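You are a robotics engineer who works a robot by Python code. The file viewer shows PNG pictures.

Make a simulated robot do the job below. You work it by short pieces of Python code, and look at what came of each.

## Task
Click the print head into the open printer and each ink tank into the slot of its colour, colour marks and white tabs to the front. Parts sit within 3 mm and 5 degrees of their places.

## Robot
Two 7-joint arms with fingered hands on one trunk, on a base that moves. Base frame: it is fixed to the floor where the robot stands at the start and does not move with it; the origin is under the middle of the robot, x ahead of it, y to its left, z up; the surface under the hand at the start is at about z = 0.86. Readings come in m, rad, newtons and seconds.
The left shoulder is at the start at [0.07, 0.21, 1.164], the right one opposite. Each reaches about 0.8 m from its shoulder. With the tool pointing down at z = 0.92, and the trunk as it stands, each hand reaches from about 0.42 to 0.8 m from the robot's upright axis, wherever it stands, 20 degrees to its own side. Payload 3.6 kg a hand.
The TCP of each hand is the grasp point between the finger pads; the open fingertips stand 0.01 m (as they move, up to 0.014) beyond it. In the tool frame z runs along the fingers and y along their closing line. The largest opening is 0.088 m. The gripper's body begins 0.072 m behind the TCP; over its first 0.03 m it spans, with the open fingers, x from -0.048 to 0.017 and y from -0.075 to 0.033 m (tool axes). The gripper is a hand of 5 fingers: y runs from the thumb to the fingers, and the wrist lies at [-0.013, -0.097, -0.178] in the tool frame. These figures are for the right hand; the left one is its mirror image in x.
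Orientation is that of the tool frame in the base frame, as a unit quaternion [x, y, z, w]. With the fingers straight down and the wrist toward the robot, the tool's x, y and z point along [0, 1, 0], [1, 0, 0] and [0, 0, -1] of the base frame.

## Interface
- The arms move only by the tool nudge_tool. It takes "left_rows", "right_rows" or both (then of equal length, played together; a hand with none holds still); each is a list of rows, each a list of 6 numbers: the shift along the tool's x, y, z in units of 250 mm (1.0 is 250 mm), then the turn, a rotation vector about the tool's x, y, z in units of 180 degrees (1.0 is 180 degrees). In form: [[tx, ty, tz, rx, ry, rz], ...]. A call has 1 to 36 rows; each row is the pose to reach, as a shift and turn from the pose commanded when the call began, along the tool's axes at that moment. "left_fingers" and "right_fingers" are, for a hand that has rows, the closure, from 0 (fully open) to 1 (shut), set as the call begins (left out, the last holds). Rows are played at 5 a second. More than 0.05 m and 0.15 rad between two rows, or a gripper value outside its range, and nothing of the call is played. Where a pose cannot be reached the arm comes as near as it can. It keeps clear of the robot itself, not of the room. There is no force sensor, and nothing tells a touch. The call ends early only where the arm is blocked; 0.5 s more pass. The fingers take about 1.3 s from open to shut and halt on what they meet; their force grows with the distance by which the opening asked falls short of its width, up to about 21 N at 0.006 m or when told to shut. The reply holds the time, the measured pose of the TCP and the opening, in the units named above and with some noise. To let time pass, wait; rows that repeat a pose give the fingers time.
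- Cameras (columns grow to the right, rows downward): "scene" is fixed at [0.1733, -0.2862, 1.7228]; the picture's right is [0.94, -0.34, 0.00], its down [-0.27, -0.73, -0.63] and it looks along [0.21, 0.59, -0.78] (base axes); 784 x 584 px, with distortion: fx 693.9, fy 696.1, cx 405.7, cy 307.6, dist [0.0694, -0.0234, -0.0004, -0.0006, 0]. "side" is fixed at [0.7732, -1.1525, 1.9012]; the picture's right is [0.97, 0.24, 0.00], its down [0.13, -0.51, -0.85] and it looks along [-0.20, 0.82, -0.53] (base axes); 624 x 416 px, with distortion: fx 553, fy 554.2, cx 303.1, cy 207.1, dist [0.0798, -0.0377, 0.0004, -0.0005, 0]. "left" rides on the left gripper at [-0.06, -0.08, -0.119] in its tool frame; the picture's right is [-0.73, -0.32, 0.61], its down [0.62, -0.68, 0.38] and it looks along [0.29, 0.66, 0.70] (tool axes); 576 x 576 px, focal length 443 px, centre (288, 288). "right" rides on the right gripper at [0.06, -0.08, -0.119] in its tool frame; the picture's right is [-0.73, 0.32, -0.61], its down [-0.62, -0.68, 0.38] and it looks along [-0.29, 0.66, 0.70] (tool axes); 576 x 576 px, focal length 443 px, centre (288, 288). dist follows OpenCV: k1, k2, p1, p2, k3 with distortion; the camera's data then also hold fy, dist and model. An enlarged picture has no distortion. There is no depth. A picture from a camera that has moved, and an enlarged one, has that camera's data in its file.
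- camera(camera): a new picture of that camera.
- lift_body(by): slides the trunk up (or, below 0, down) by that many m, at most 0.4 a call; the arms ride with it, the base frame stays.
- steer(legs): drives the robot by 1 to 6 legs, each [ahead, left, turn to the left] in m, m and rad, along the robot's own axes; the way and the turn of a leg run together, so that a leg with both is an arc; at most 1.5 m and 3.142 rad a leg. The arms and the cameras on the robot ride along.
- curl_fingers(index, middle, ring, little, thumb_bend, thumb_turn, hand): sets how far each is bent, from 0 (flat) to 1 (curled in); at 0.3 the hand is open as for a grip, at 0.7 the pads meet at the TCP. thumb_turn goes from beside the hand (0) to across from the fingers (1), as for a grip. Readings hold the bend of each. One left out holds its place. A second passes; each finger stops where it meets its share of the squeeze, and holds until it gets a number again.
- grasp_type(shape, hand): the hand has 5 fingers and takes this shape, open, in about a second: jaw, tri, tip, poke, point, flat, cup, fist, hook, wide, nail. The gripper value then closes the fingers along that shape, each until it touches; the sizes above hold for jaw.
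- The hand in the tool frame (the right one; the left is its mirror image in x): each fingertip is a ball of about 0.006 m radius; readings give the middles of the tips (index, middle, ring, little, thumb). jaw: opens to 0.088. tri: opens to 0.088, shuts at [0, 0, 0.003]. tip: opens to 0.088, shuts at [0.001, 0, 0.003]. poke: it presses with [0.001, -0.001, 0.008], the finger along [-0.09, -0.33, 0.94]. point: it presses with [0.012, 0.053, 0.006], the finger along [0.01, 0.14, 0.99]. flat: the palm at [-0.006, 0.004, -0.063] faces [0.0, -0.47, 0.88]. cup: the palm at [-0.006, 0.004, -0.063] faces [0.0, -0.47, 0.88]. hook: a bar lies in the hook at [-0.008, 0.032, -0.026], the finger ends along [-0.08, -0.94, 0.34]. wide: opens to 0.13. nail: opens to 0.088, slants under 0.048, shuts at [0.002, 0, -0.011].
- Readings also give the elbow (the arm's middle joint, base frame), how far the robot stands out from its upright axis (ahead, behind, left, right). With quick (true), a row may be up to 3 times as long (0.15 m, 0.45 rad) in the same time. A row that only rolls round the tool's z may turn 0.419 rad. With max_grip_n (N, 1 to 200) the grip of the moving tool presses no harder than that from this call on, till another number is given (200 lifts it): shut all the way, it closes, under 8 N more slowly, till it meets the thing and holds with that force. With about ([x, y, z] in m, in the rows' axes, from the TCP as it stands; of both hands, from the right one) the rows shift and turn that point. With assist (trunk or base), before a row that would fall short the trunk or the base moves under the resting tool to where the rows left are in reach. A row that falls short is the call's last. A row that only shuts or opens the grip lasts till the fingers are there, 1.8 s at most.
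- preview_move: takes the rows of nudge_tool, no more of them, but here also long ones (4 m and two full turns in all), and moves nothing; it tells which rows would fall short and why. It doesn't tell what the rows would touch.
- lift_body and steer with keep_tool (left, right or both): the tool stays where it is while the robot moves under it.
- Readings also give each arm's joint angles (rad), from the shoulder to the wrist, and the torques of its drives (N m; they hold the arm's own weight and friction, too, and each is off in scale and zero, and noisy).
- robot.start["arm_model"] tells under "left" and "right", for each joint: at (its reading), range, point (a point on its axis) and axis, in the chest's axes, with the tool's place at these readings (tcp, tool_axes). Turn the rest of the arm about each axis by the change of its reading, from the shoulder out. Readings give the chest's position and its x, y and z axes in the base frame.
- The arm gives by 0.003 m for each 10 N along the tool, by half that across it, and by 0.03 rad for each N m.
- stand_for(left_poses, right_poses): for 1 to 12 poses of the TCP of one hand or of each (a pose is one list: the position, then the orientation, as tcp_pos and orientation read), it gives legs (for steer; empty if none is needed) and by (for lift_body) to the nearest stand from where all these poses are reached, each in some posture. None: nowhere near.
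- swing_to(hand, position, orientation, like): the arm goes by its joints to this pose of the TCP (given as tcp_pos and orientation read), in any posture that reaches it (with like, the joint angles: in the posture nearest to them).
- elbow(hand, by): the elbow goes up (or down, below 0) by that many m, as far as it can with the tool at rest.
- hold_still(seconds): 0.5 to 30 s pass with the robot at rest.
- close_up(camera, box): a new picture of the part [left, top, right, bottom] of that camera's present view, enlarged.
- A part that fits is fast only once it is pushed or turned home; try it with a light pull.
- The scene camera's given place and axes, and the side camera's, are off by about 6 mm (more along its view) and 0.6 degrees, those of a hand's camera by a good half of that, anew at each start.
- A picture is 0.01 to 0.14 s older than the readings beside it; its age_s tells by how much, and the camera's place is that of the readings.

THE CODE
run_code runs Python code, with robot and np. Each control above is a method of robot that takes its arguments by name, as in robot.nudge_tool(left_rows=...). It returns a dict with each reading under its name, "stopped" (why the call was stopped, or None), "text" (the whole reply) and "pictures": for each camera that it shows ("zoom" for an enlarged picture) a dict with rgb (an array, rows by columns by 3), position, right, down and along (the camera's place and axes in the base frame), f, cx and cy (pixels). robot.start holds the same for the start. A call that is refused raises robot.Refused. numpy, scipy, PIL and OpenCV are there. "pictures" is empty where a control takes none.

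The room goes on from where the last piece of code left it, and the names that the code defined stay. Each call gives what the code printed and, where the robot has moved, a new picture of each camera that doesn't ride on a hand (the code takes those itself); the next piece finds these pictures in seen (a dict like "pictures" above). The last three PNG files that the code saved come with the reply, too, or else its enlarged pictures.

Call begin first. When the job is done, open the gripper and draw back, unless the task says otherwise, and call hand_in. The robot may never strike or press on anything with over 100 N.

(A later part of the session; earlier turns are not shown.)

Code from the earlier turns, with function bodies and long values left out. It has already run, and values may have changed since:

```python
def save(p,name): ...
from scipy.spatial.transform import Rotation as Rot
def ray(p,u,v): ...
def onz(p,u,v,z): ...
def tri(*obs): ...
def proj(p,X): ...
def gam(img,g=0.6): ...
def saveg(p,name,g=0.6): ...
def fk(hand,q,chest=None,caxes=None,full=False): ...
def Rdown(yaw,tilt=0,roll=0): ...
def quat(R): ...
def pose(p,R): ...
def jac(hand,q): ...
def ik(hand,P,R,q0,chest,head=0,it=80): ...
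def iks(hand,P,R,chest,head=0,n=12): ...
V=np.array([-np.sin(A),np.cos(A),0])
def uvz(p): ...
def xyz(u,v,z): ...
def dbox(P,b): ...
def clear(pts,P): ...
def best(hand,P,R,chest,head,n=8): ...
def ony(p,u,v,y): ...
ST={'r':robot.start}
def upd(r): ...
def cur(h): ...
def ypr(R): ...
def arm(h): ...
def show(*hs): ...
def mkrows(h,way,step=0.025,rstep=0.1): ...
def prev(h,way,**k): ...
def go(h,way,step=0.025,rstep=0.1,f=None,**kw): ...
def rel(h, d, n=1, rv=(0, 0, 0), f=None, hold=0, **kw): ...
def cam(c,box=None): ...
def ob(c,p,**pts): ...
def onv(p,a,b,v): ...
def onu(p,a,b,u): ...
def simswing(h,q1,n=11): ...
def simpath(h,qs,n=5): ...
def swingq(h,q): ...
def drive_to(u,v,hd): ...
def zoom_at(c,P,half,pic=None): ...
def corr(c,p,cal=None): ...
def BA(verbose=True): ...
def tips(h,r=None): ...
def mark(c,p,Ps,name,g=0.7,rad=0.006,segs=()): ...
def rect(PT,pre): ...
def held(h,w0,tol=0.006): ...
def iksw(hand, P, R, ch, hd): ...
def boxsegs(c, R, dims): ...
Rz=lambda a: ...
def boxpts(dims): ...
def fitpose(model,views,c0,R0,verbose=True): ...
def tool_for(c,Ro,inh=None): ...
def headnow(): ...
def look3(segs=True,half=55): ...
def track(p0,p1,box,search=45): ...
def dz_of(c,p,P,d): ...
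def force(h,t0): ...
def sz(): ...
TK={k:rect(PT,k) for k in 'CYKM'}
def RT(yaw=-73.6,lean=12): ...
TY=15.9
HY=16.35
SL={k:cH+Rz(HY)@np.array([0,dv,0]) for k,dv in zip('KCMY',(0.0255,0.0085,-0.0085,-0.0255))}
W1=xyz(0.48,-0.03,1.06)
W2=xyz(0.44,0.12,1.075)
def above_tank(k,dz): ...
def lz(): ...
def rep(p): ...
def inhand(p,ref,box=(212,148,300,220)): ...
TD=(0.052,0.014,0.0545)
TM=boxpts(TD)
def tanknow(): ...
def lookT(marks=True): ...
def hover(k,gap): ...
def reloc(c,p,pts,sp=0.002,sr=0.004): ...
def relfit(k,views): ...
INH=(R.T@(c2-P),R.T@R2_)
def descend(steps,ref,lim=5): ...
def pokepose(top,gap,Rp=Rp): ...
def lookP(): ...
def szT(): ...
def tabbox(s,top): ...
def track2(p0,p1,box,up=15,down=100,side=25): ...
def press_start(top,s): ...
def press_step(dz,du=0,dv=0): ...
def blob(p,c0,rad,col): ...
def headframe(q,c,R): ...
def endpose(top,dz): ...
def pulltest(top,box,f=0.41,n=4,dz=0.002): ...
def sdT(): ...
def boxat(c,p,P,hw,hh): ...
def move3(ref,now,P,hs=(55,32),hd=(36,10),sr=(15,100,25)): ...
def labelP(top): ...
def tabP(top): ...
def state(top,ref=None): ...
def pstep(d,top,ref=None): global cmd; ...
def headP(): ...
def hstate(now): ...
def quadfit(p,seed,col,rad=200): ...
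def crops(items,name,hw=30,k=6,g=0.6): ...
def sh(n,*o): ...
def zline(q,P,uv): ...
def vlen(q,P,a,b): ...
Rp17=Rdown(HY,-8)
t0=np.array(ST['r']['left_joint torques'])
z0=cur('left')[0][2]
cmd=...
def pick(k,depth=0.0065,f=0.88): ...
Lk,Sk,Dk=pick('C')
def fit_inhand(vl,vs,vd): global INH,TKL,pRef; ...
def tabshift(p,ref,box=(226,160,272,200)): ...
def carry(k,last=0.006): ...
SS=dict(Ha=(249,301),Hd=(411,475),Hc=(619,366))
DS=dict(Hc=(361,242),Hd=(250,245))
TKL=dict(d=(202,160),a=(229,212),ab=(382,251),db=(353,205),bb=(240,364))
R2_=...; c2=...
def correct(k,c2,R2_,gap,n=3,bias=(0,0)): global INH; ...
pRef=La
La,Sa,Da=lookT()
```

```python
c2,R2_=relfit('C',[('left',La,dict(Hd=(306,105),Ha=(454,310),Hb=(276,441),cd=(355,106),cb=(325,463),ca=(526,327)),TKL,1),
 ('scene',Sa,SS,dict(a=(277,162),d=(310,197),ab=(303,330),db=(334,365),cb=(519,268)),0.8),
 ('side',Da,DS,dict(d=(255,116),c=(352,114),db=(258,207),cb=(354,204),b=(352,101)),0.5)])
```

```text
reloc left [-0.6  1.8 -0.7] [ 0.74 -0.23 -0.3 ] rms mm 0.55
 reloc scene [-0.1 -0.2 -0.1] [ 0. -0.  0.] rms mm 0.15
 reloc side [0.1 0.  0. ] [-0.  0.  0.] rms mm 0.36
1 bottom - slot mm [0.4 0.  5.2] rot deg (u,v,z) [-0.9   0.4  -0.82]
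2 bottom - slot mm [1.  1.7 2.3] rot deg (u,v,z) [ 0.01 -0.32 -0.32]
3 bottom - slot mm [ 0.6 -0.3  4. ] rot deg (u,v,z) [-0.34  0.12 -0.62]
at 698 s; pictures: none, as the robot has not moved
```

```python
P,R=cur('left'); INH=(R.T@(c2-P),R.T@R2_)
rel('left',[-0.0007,-0.0002,0],n=1,rv=(0.2,0,0.4),hold=1)
def descend(steps,ref,lim=5):
    for dz in steps:
        rel('left',[0,0,-dz],n=max(2,int(dz/0.0015)),hold=1); p=lz(); d,s=track(ref,p,(226,160,272,200),25); c,R=tanknow()
        print(' bottom',uvz(c+R@[0,0,-TD[2]]),'shift',d.round(1),round(s,2),'w',ST['r']['left_gripper_width'])
        if np.linalg.norm(d)>lim: return False
    return True
ok=descend([0.004,0.003,0.004,0.004],La); print(ok); show('left')
Lb,Sb,Db=lookT(False)
```

```text
bottom [0.4226 0.293  1.0028] shift [ 0. -0.] 1.0 w 0.0092
 bottom [0.4208 0.2911 1.0007] shift [-14.    2.1] 0.95 w 0.0092
False
left uvz [0.4196 0.2918 1.0488] ypr [-72.08  -0.31  12.98] w 0.0092 elb [0.124 0.369 1.345] q [ 0.93  1.81 -1.38  1.62  2.48 -1.02 -1.98] {'paper': 0.093, 'printer': 0.097, 'wall': 0.067, 'table': 0.227}
t 703.7 base [-0.003, -0.1291, 0.048] chest [0.001, -0.1259, 1.3146]
pred top [0.4207 0.291  1.0552] bottom [0.4208 0.2911 1.0007] [16.24 -0.05  0.04]
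at 707 s; pictures: scene, side, a.png, b.png, c.png
```

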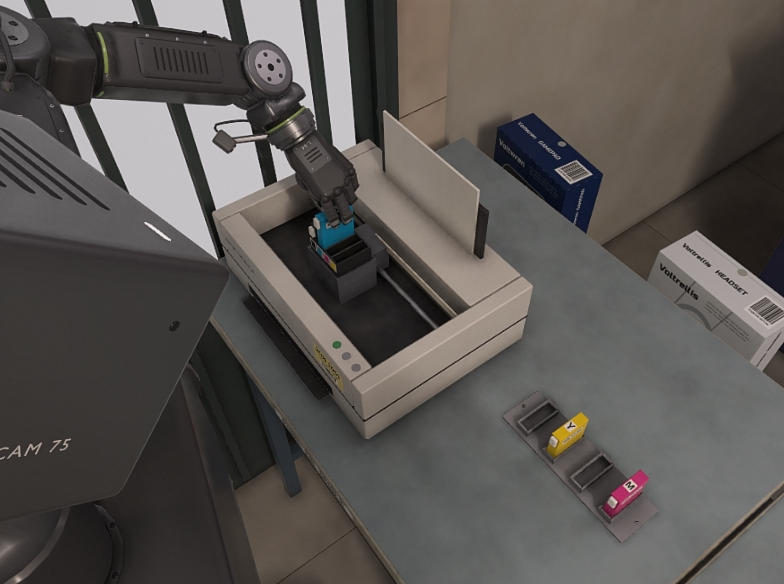

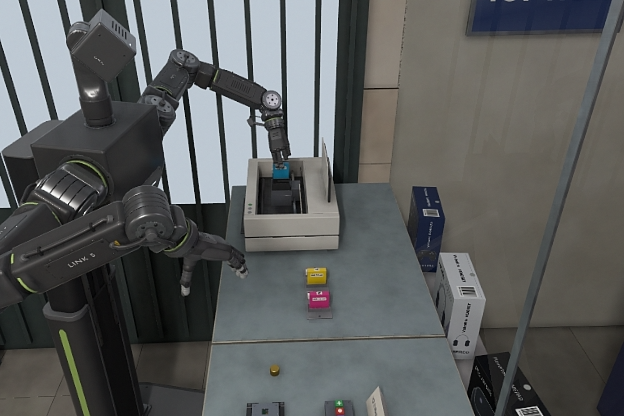

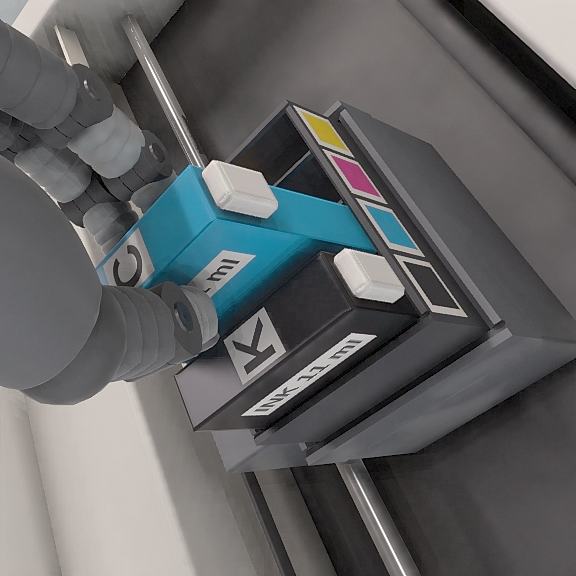

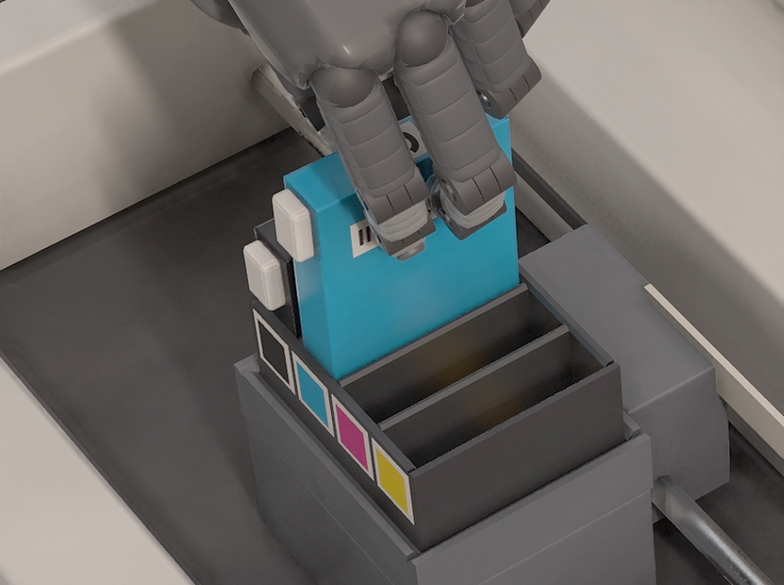

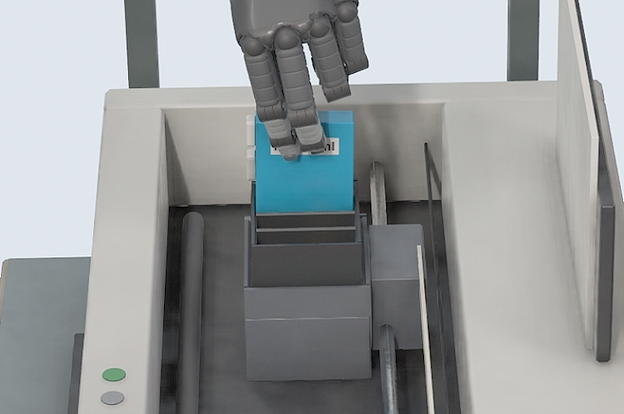

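```python
rel('left',[0.0005,0,0.005],n=3,hold=2); show('left')
La,Sa,Da=lookT(False); tabshift(La,Lb)
```

```text
left uvz [0.4217 0.2933 1.0539] ypr [-72.09  -0.41  12.85] w 0.0092 elb [0.122 0.37  1.348] q [ 0.93  1.82 -1.37  1.62  2.48 -1.03 -1.96] {'paper': 0.094, 'printer': 0.102, 'wall': 0.066, 'table': 0.232}
t 709.6 base [-0.003, -0.1291, 0.048] chest [0.0008, -0.1258, 1.3146]
pred top [0.4228 0.2926 1.0603] bottom [0.4227 0.2926 1.0058] [16.23  0.08 -0.05]
  shift px [ 2.4 -2. ] 0.98 [ 3.7 -1.8] 0.95 w 0.0092
at 712 s; pictures: scene, side, a.png, b.png, c.png
```

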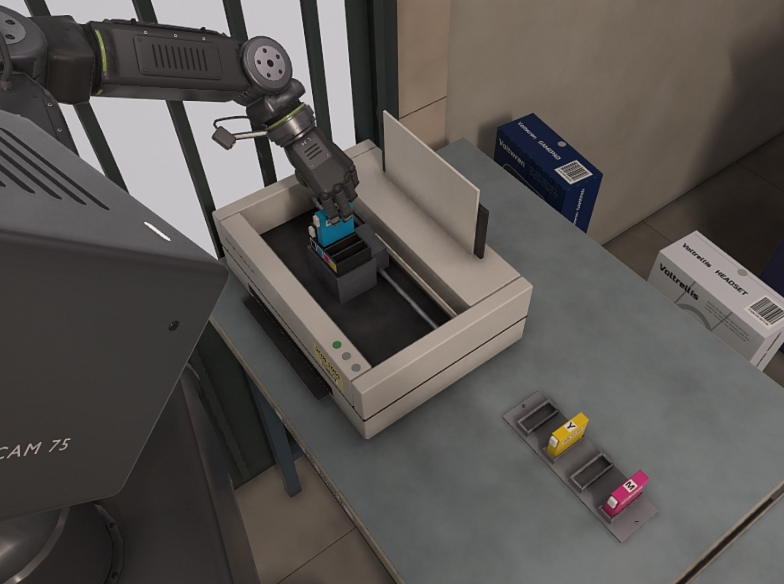

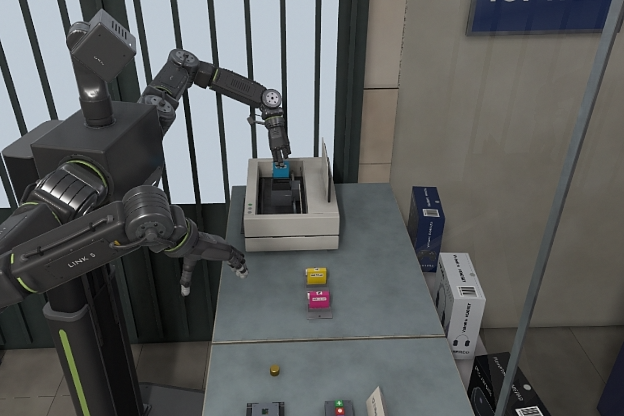

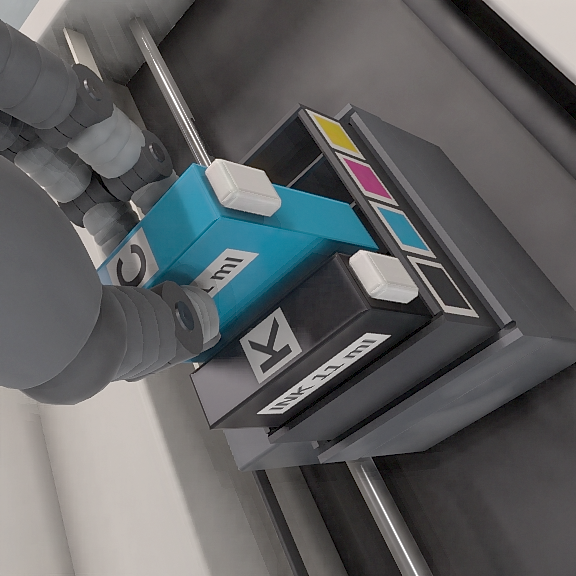

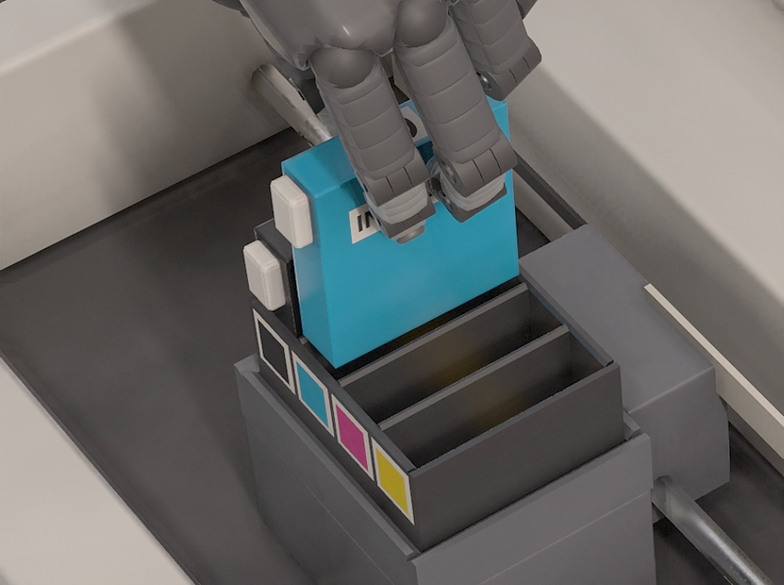

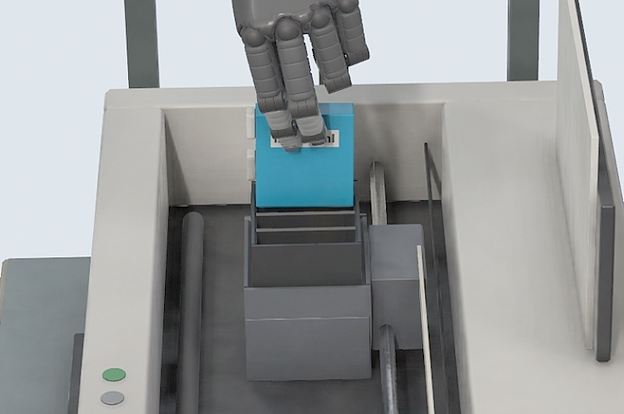

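```python
TKL=dict(d=(193,163),a=(220,214),db=(350,204))
c2,R2_=relfit('C',[('left',La,dict(Hd=(303,103),Ha=(448,312),Hb=(270,441),cd=(352,103),cb=(320,462),ca=(522,330)),TKL,1),
 ('scene',Sa,SS,dict(a=(281,162),d=(314,197),ab=(303,333),db=(335,369),cb=(518,275),c=(507,103)),0.8),
 ('side',Da,DS,dict(d=(256,117),c=(354,116),db=(257,207),cb=(353,206),b=(353,103)),0.5)])
correct('C',c2,R2_,0.0025,n=1,bias=(0.0003,-0.0004)); show('left')
La,Sa,Da=lookT(False)
zz=zoom_at('side',SL['C'],30); saveg(zz,'c.png',0.6)
```

```text
reloc left [-1.1  3.4 -1.1] [ 0.57 -0.3  -0.27] rms mm 0.55
 reloc scene [-0.1 -0.2 -0.1] [ 0. -0.  0.] rms mm 0.15
 reloc side [0.1 0.  0. ] [-0.  0.  0.] rms mm 0.36
1 bottom - slot mm [ 0.4 -0.3  1.6] rot deg (u,v,z) [-0.04  2.38  1.88]
2 bottom - slot mm [0.3 0.7 1.8] rot deg (u,v,z) [-0.39  1.12  0.2 ]
3 bottom - slot mm [-0.1 -0.2  2.8] rot deg (u,v,z) [-0.44  1.69  0.75]
corr [-0.001  -0.0006 -0.0003] [ 0.43 -1.69 -0.75]
left uvz [0.4202 0.2928 1.052 ] ypr [-72.63  -0.11  14.39] w 0.0092 elb [0.118 0.369 1.352] q [ 0.94  1.83 -1.39  1.64  2.48 -1.01 -2.  ] {'paper': 0.096, 'printer': 0.101, 'wall': 0.068, 'table': 0.231}
t 715.7 base [-0.003, -0.1291, 0.048] chest [0.0008, -0.1257, 1.3146]
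pred top [0.4223 0.2927 1.0584] bottom [0.4221 0.2926 1.0039] [16.57  0.15 -0.12]
at 719 s; pictures: scene, side, a.png, b.png, c.png
```

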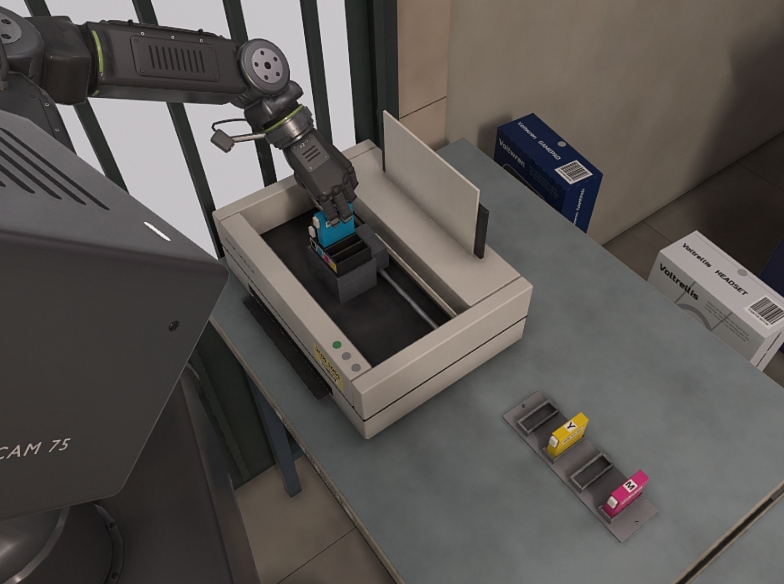

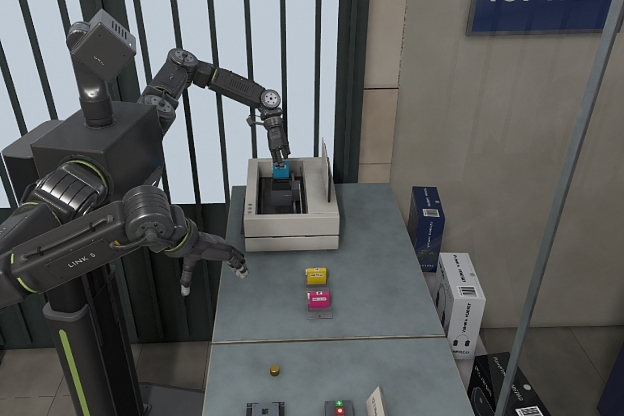

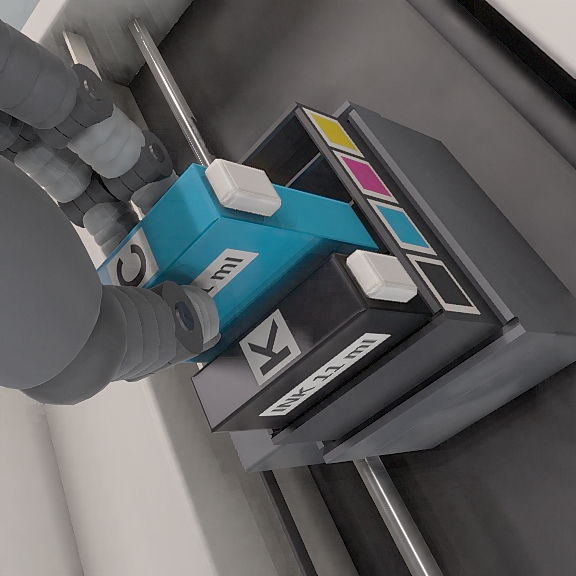

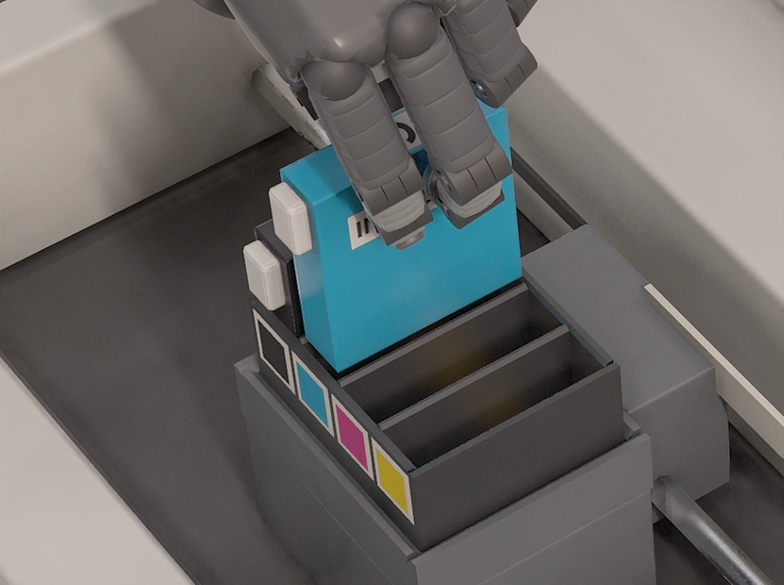

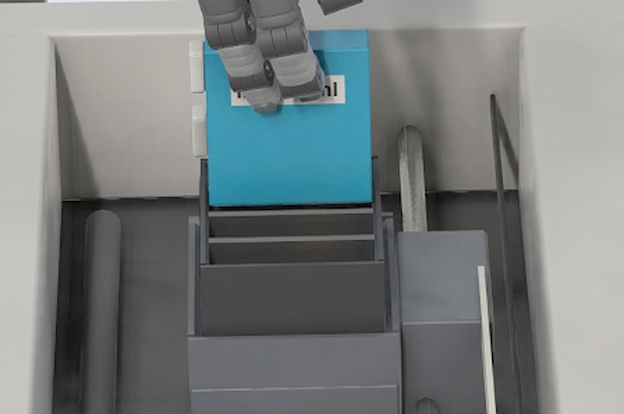

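```python
def descend(steps,ref,lim=5):
    for d3 in steps:
        rel('left',[d3[0],d3[1],-d3[2]],n=max(2,int(d3[2]/0.0015)),hold=1); p=lz(); d,s=track(ref,p,(222,160,268,200),25); c,R=tanknow()
        print(' bottom',uvz(c+R@[0,0,-TD[2]]),'tcp z',cur('left')[0][2],'shift',d.round(1),round(s,2),'w',ST['r']['left_gripper_width'])
        if np.linalg.norm(d)>lim: return False
    return True
ok=descend([(0.0004,0.0004,0.003),(0.0003,0.0003,0.003),(0,0,0.003),(0,0,0.003)],La); print(ok); show('left')
Lb,Sb,Db=lookT(False)
```

```text
bottom [0.4236 0.2915 1.0023] tcp z 1.0504 shift [ 0. -0.] 0.99 w 0.0092
 bottom [0.4224 0.2929 0.9994] tcp z 1.0475 shift [ 0.2 -0.1] 0.99 w 0.0092
 bottom [0.423  0.2935 0.9972] tcp z 1.0453 shift [ 0.1 -0.1] 0.99 w 0.0092
 bottom [0.4227 0.2921 0.993 ] tcp z 1.0411 shift [ 0.1 -0.1] 0.99 w 0.0092
True
left uvz [0.4208 0.2924 1.0411] ypr [-72.63  -0.11  14.39] w 0.0092 elb [0.125 0.371 1.348] q [ 0.93  1.82 -1.41  1.62  2.5  -0.99 -2.02] {'paper': 0.096, 'printer': 0.09, 'wall': 0.066, 'table': 0.22}
t 727.5 base [-0.003, -0.1291, 0.048] chest [0.0009, -0.1257, 1.3146]
pred top [0.4228 0.2922 1.0475] bottom [0.4227 0.2921 0.993 ] [16.57  0.15 -0.12]
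at 730 s; pictures: scene, side, a.png, b.png, c.png
```

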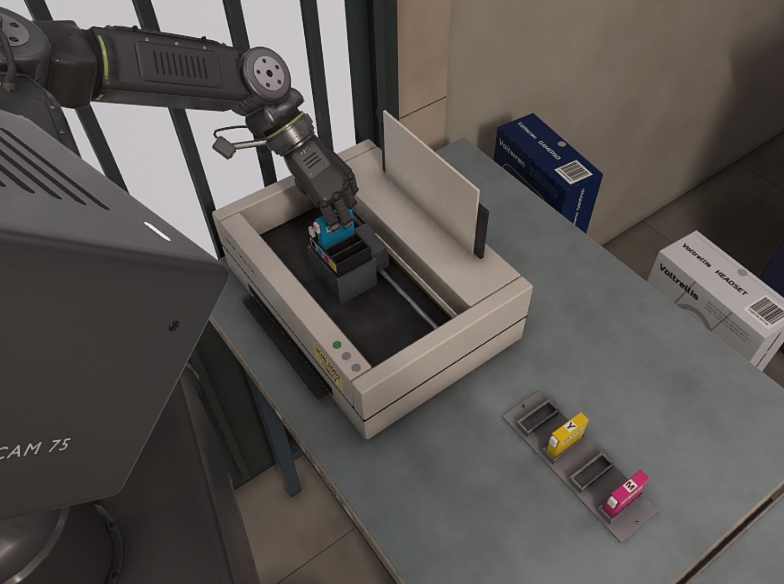

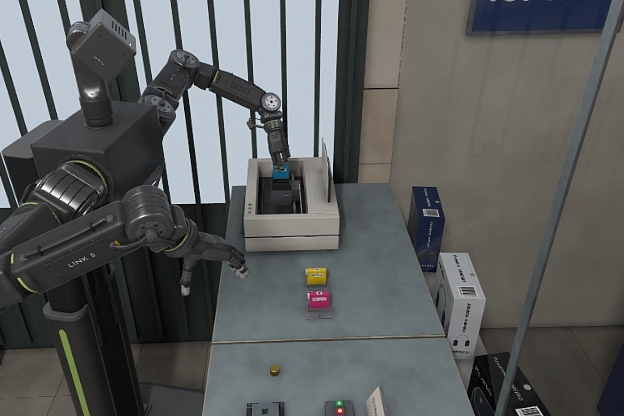

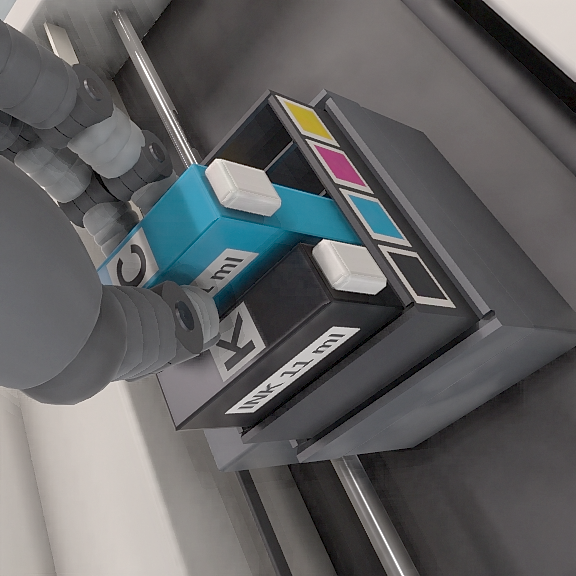

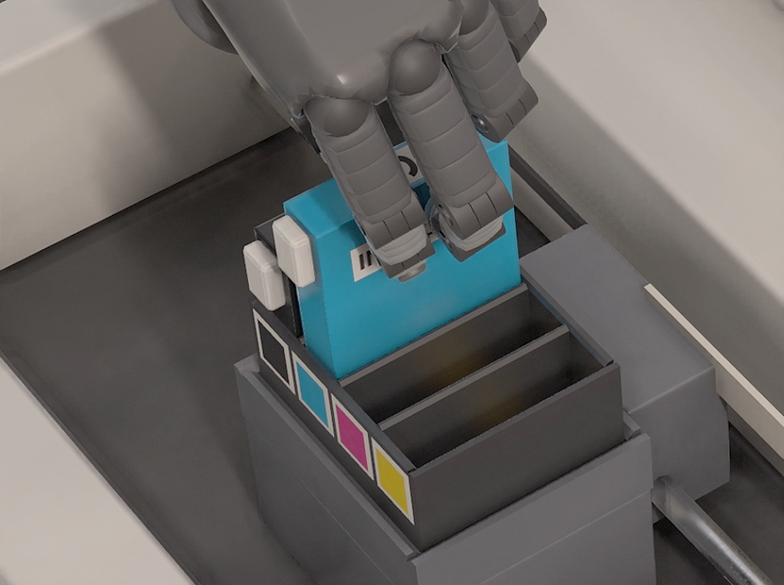

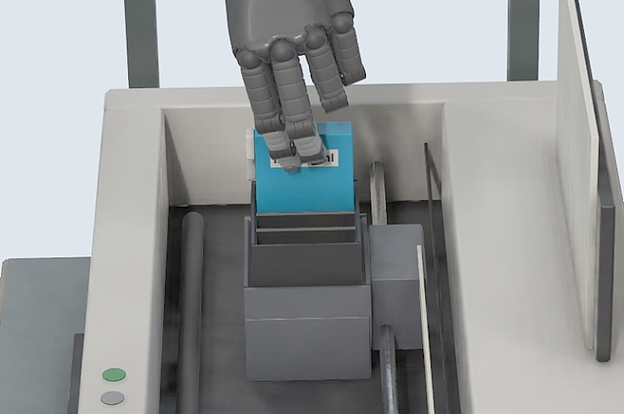

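```python
descend([(0,0,0.002)],La)
def release_and_turn(k):
    rel('left',[0,0,0],f=0.68,hold=3); rel('left',[0,0,0.05],n=6)
    r=upd(robot.grasp_type(shape='poke',hand='left')); 
    P=cur('left')[0]; go('left',[(np.r_[SL[k][:2],1.088],Rdown(-30)),(np.r_[SL[k][:2],1.085],Rp17)],step=0.02); show('left')
    return lookP()
Lp,Sp,Dp=release_and_turn('C')
```

```text
bottom [0.422  0.2925 0.992 ] tcp z 1.0401 shift [-0.7 -0.2] 0.97 w 0.0092
left uvz [0.4227 0.2905 1.0857] ypr [16.05 -7.96  0.11] w 0.0 elb [0.134 0.317 1.489] q [ 0.15  2.26 -1.05  2.17  2.53  0.25 -0.46] {'paper': 0.145, 'printer': 0.127, 'wall': 0.131, 'table': 0.257}
t 744.8 base [-0.003, -0.1291, 0.048] chest [0.0011, -0.1263, 1.3146]
at 747 s; pictures: scene, side, a.png, b.png, c.png
```

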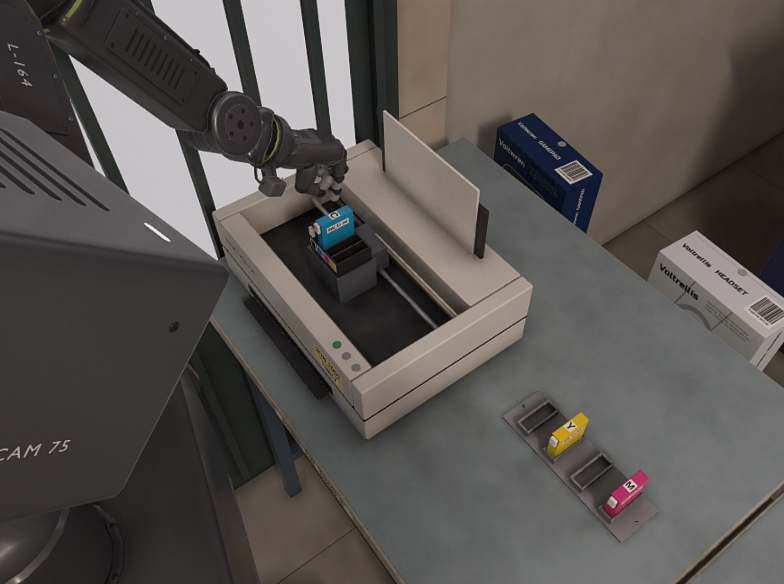

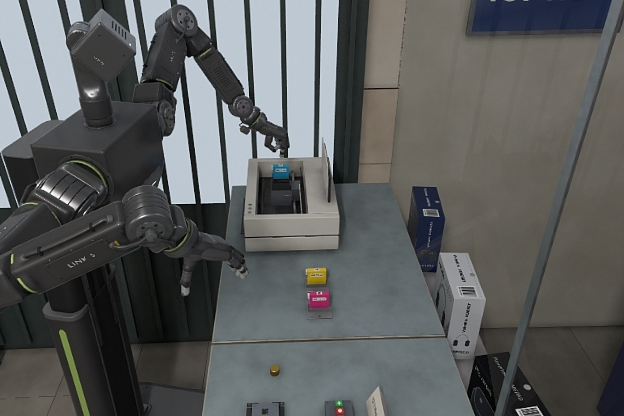

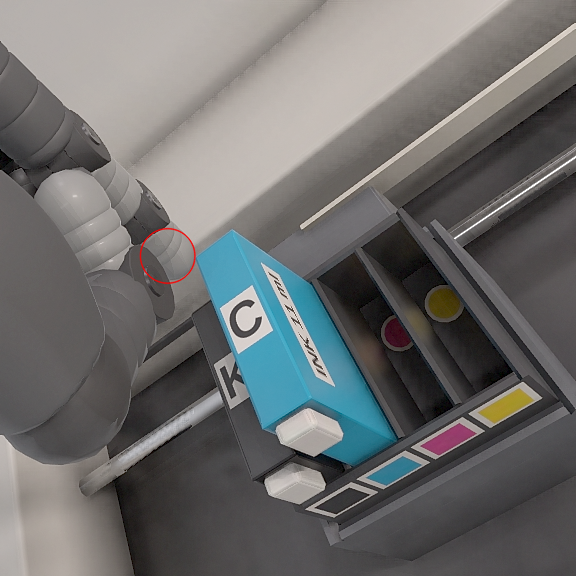

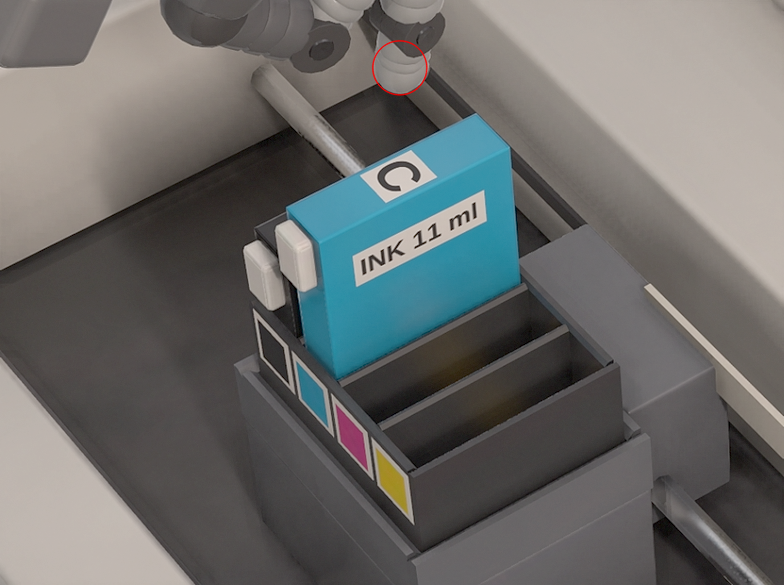

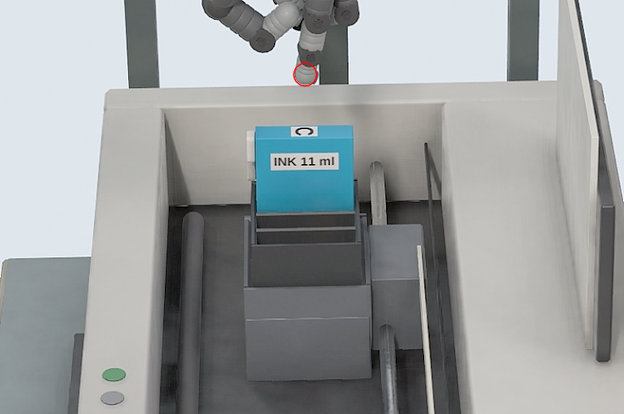

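```python
cT,RT_=fitpose(TM,[('scene',Sp,dict(a=(285,207),b=(476,113),c=(511,148),d=(320,243)),1),('side',Dp,dict(a=(256,127),b=(352,125),c=(353,138),d=(256,140)),0.6)],SL['C']+[0,0,0.04],Rz(HY))
def press_tank(k,cT,ref,step=0.002,Fmax=19,nmax=22):
    global t0,z0,cmd
    top=np.r_[0.5*(cT[:2]+SL[k][:2]),cT[2]]
    go('left',[pokepose(top,0.014,Rp17)],step=0.01); go('left',[pokepose(top,0.004,Rp17)],step=0.005); print('tip',uvz(tips('left')[0]),'top',uvz(top))
    t0=np.array(ST['r']['left_joint torques']); z0=cur('left')[0][2]; cmd=0; ve=[]
    for i in range(nmax):
        e=uvz(top-tips('left')[0]); ve.append(e)
        rel('left',[0,0,-step],n=2,hold=1); cmd-=step; now=(szT(),sdT())
        a,sc=move3(ref,now,labelP(cT)+Rz(HY)@np.array([0,0,0.0])); F=force('left',t0); lag=(cur('left')[0][2]-z0-cmd)*1000
        print('cmd %.0f lag %.1f'%(cmd*1000,lag),'label',a,'top %.4f'%(cT[2]+a[2]/1000),min(sc),'F',F,'tip',uvz(tips('left')[0]))
        if F[2]<-Fmax or lag>10.5 or abs(F[1])>6: break
press_tank('C',cT,(Sp,Dp))
Lq2,Sq2,Dq2=lookP()
```

```text
fit [0.4231 0.2928 1.0464] yaw,pitch,roll [16.27  0.29  1.83] res mm [ 0.3  0.1  0.1 -0.  -0.2 -0.  -0.2  0.2 -0.1 -0.2  0.3  0.1  0.2  0.  -0.2 -0.2]
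tip [0.4226 0.2905 1.0568] top [0.4228 0.2929 1.0464]
cmd -2 lag 0.4 label [-0.01 -0.02  0.03] top 1.0465 0.99 F [ 0.1 -0.2  0.4] tip [0.423  0.2911 1.0552]
cmd -4 lag 0.8 label [-0.01 -0.02  0.03] top 1.0465 0.99 F [ 0.4  0.1 -0.1] tip [0.4235 0.2919 1.0536]
cmd -6 lag 0.9 label [ 0.3  -0.23 -0.46] top 1.0460 0.91 F [-0.4  0.3 -1.5] tip [0.4241 0.2916 1.0517]
cmd -8 lag 0.2 label [ 1.11 -0.22 -3.53] top 1.0429 0.93 F [-2.   0.2  1.1] tip [0.4231 0.2914 1.049 ]
cmd -10 lag 2.1 label [ 1.17 -0.06 -4.1 ] top 1.0423 0.89 F [-0.5 -0.3 -0.6] tip [0.4203 0.2914 1.049 ]
cmd -12 lag 0.3 label [ 1.08 -0.1  -7.  ] top 1.0394 0.9 F [-1.8 -0.   0.8] tip [0.4256 0.2919 1.0448]
cmd -14 lag 0.9 label [-0.64 -0.5  -8.07] top 1.0384 0.92 F [-1.2 -0.1 -2. ] tip [0.4206 0.2918 1.0444]
cmd -16 lag 2.4 label [ 0.45 -0.56 -8.95] top 1.0375 0.91 F [ 0.8  0.  -5.4] tip [0.4225 0.2917 1.042 ]
cmd -18 lag 4.6 label [ 0.83 -0.59 -9.64] top 1.0368 0.9 F [ 0.5 -0.4 -9. ] tip [0.4234 0.2902 1.0431]
cmd -20 lag 2.3 label [ -1.02  -0.19 -12.5 ] top 1.0339 0.85 F [-1.5 -0.1 -6.4] tip [0.4221 0.2922 1.0398]
cmd -22 lag 2.1 label [ -0.9    0.16 -14.16] top 1.0323 0.82 F [-1.1  0.2 -4.4] tip [0.4147 0.29   1.0393]
cmd -24 lag 2.6 label [  0.75   0.12 -15.57] top 1.0309 0.91 F [-0.2  0.2 -1.8] tip [0.4175 0.2922 1.0362]
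cmd -26 lag 3.3 label [  0.33  -0.08 -18.98] top 1.0275 0.9 F [-0.9 -0.1 -6.6] tip [0.4269 0.2923 1.0333]
cmd -28 lag 2.4 label [  0.03   0.12 -19.9 ] top 1.0265 0.87 F [-0.7  0.1 -6.8] tip [0.4216 0.2913 1.0314]
cmd -30 lag 4.5 label [ -0.07  -0.   -20.24] top 1.0262 0.85 F [ -0.2  -0.3 -11.1] tip [0.4228 0.2909 1.0315]
cmd -32 lag 5.4 label [ -0.15  -0.3  -20.25] top 1.0262 0.84 F [ -2.3  -2.5 -13.1] tip [0.4222 0.2898 1.0309]
cmd -34 lag 8.8 label [ -0.03  -0.19 -20.31] top 1.0261 0.83 F [ -2.5  -0.9 -14.3] tip [0.4224 0.2909 1.0313]
cmd -36 lag 10.7 label [  0.06  -0.24 -20.43] top 1.0260 0.84 F [  1.7  -2.  -19.9] tip [0.4209 0.2894 1.0314]
at 801 s; pictures: scene, side, a.png, b.png, c.png
```

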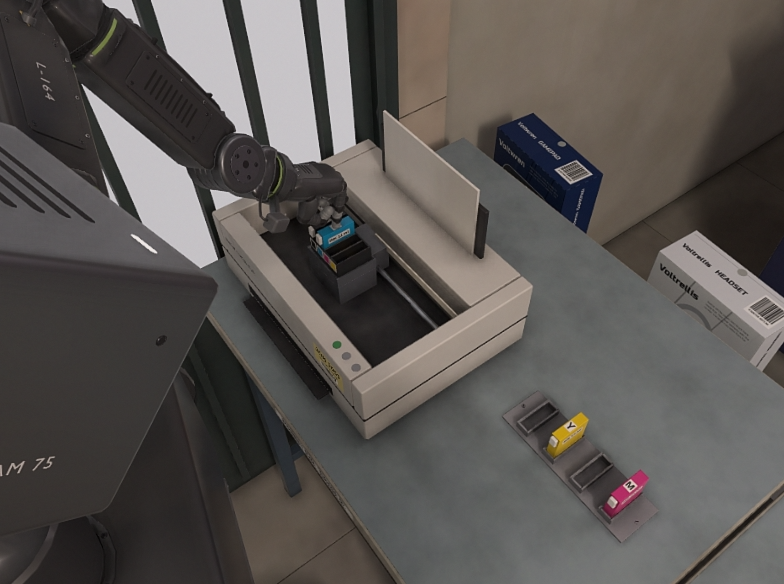

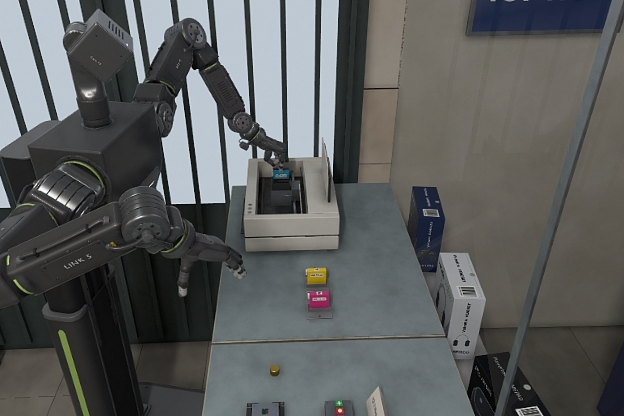

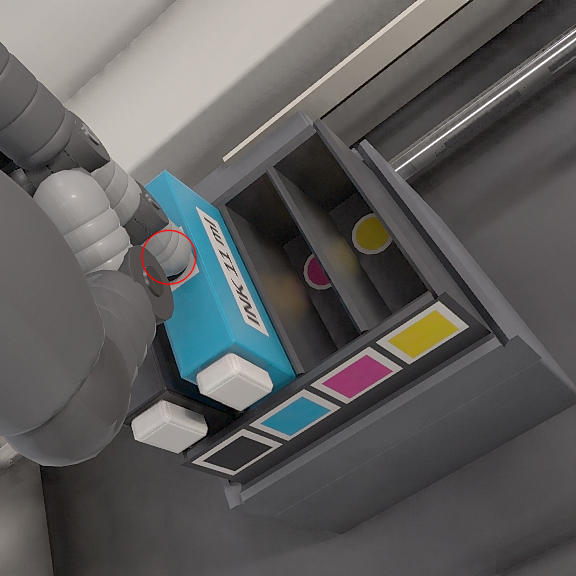

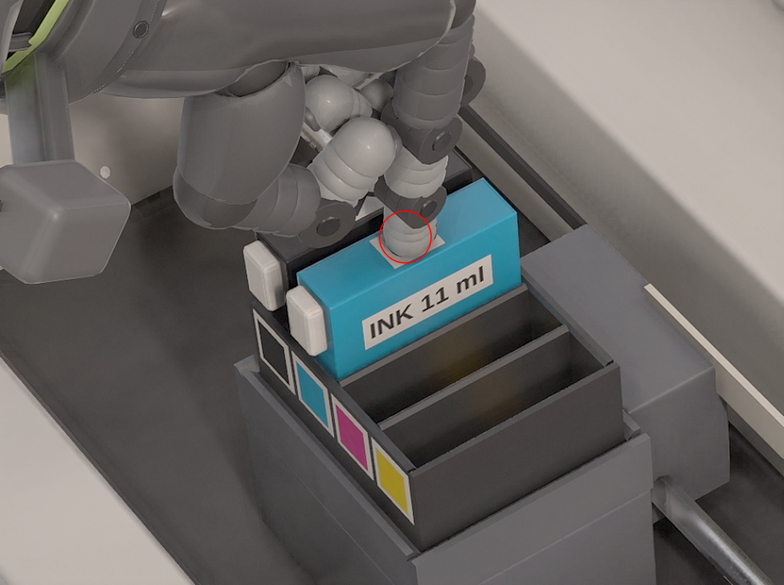

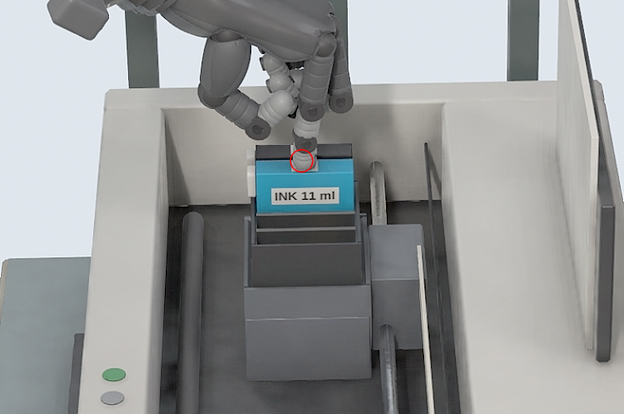

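```python
def leave_and_fetch(k):
    rel('left',[0,0,0.014],n=5); rel('left',[0,0,0.045],n=4)
    P=cur('left')[0]; go('left',[(xyz(0.425,0.24,1.08),Rdown(-30)),(W2,RT())]); show('left')
    now=(szT(),sdT()); print('head',hstate(now)); saveg(now[0],'b.png',0.6); saveg(now[1],'c.png',0.6)
    r=upd(robot.grasp_type(shape='tri',hand='left'))
    go('left',[(W1,RT()),(TK[k][0]+[0,0,0.07],None)],f=0.66); show('left')
    go('left',[above_tank(k,0.018)],step=0.012); show('left'); print(ST['r']['left_fingertips'])
    p=lz(); mark('left',p,list(tips('left')[[0,1,4]]),'a.png',segs=boxsegs(TK[k][0],Rz(TY),TD)[1]); return now
NOW_C=leave_and_fetch('M')
```

```text
left uvz [0.4395 0.1179 1.077 ] ypr [-73.24  -0.04  12.06] w 0.0 elb [0.171 0.364 1.324] q [ 0.77  1.65 -1.01  2.02  2.06 -0.84 -1.27] {'paper': 0.075, 'printer': 0.123, 'wall': 0.084, 'table': 0.253}
t 810.6 base [-0.003, -0.1291, 0.048] chest [0.0024, -0.1254, 1.3123]
head [(array([ 0.17, -0.  ]), 0.98), (array([ 0.04, -0.04]), 0.95)]
left uvz [ 0.5112 -0.1992  0.989 ] ypr [-73.81   0.16  11.96] w 0.0266 elb [0.339 0.155 1.166] q [ 0.94  0.58 -1.14  1.59  1.2  -0.97 -0.56] {'paper': 0.126, 'printer': 0.103, 'wall': 0.296, 'table': 0.166}
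t 818.8 base [-0.003, -0.1291, 0.048] chest [0.0022, -0.127, 1.3125]
left uvz [ 0.5106 -0.2025  0.9363] ypr [-74.33   0.55  12.13] w 0.0266 elb [0.332 0.143 1.145] q [ 0.89  0.54 -1.19  1.48  1.18 -0.86 -0.64] {'paper': 0.132, 'printer': 0.087, 'wall': 0.305, 'table': 0.114}
t 820.7 base [-0.003, -0.1291, 0.048] chest [0.0023, -0.1271, 1.3128]
[[-0.0075, 0.0197, 0.0043], [0.0072, 0.0199, 0.0036], [0.0213, -0.0062, -0.0466], [0.0307, -0.0072, -0.0514], [0.0001, -0.0223, 0.003]]
at 822 s; pictures: scene, side, b.png, c.png, a.png
```

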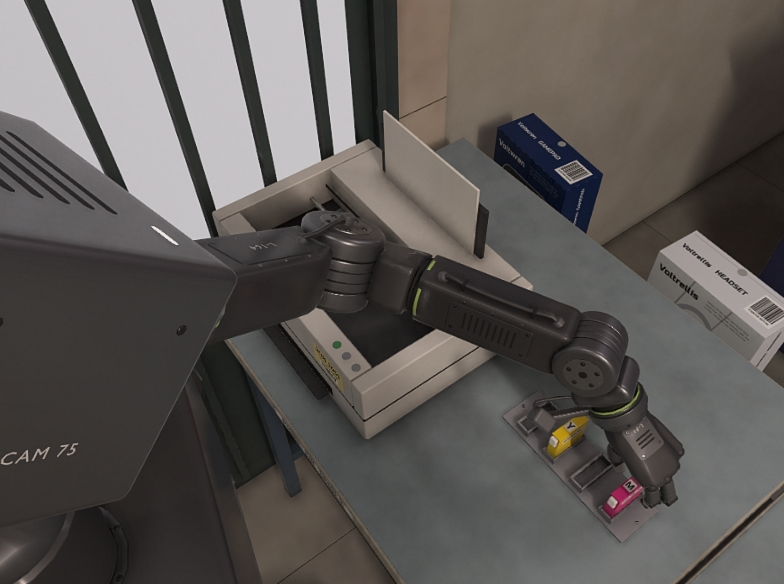

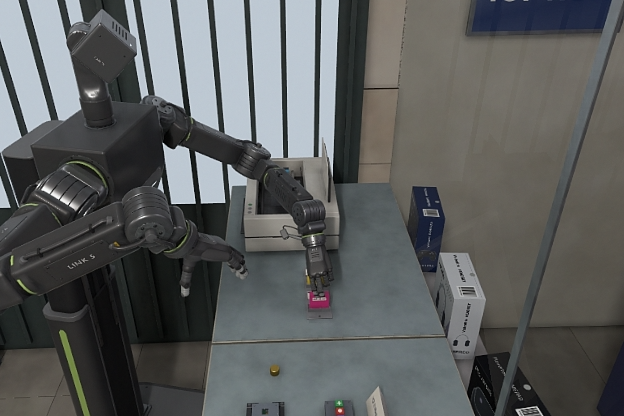

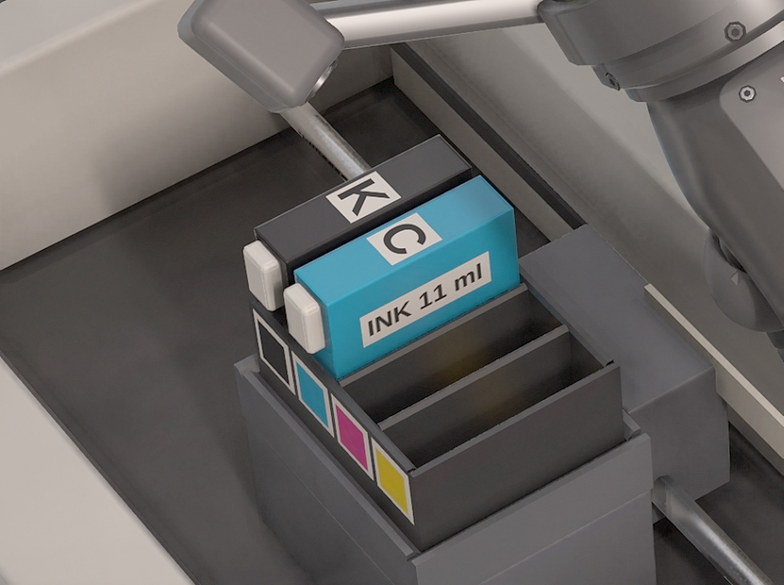

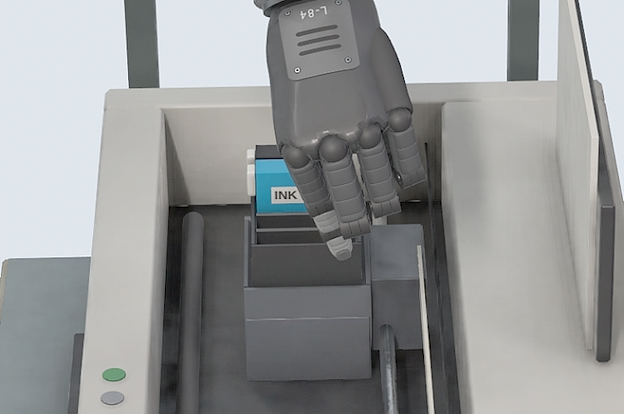

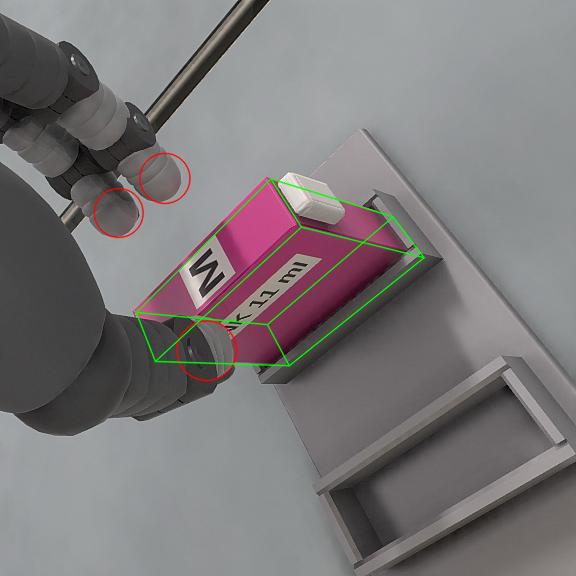

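```python
Lk,Sk,Dk=pick('M',depth=0.0068,f=0.875)
```

```text
left uvz [ 0.5121 -0.2008  0.9129] ypr [-73.84  -0.22  12.14] w 0.0266 elb [0.324 0.137 1.137] q [ 0.86  0.52 -1.2   1.43  1.18 -0.81 -0.68] {'paper': 0.136, 'printer': 0.072, 'wall': 0.308, 'table': 0.091}
t 824.7 base [-0.003, -0.1291, 0.048] chest [0.0022, -0.1271, 1.3128]
0.0108 [-0.0073  0.0111  0.0032  0.0071  0.0108  0.003   0.0003 -0.0125  0.0018]
  in-hand shift px [ 2.7 -3.2] 0.95 w 0.0118
  in-hand shift px [ 4.9 -0.2] 0.96 w 0.0118
  in-hand shift px [6. 0.] 0.93 w 0.0115
left uvz [ 0.511  -0.2022  0.9814] ypr [-73.84  -0.22  12.14] w 0.0115 elb [0.337 0.151 1.162] q [ 0.94  0.57 -1.15  1.58  1.19 -0.94 -0.57] {'paper': 0.127, 'printer': 0.103, 'wall': 0.296, 'table': 0.16}
t 836.2 base [-0.003, -0.1291, 0.048] chest [0.0023, -0.127, 1.3128]
at 839 s; pictures: scene, side, a.png, b.png, c.png
```

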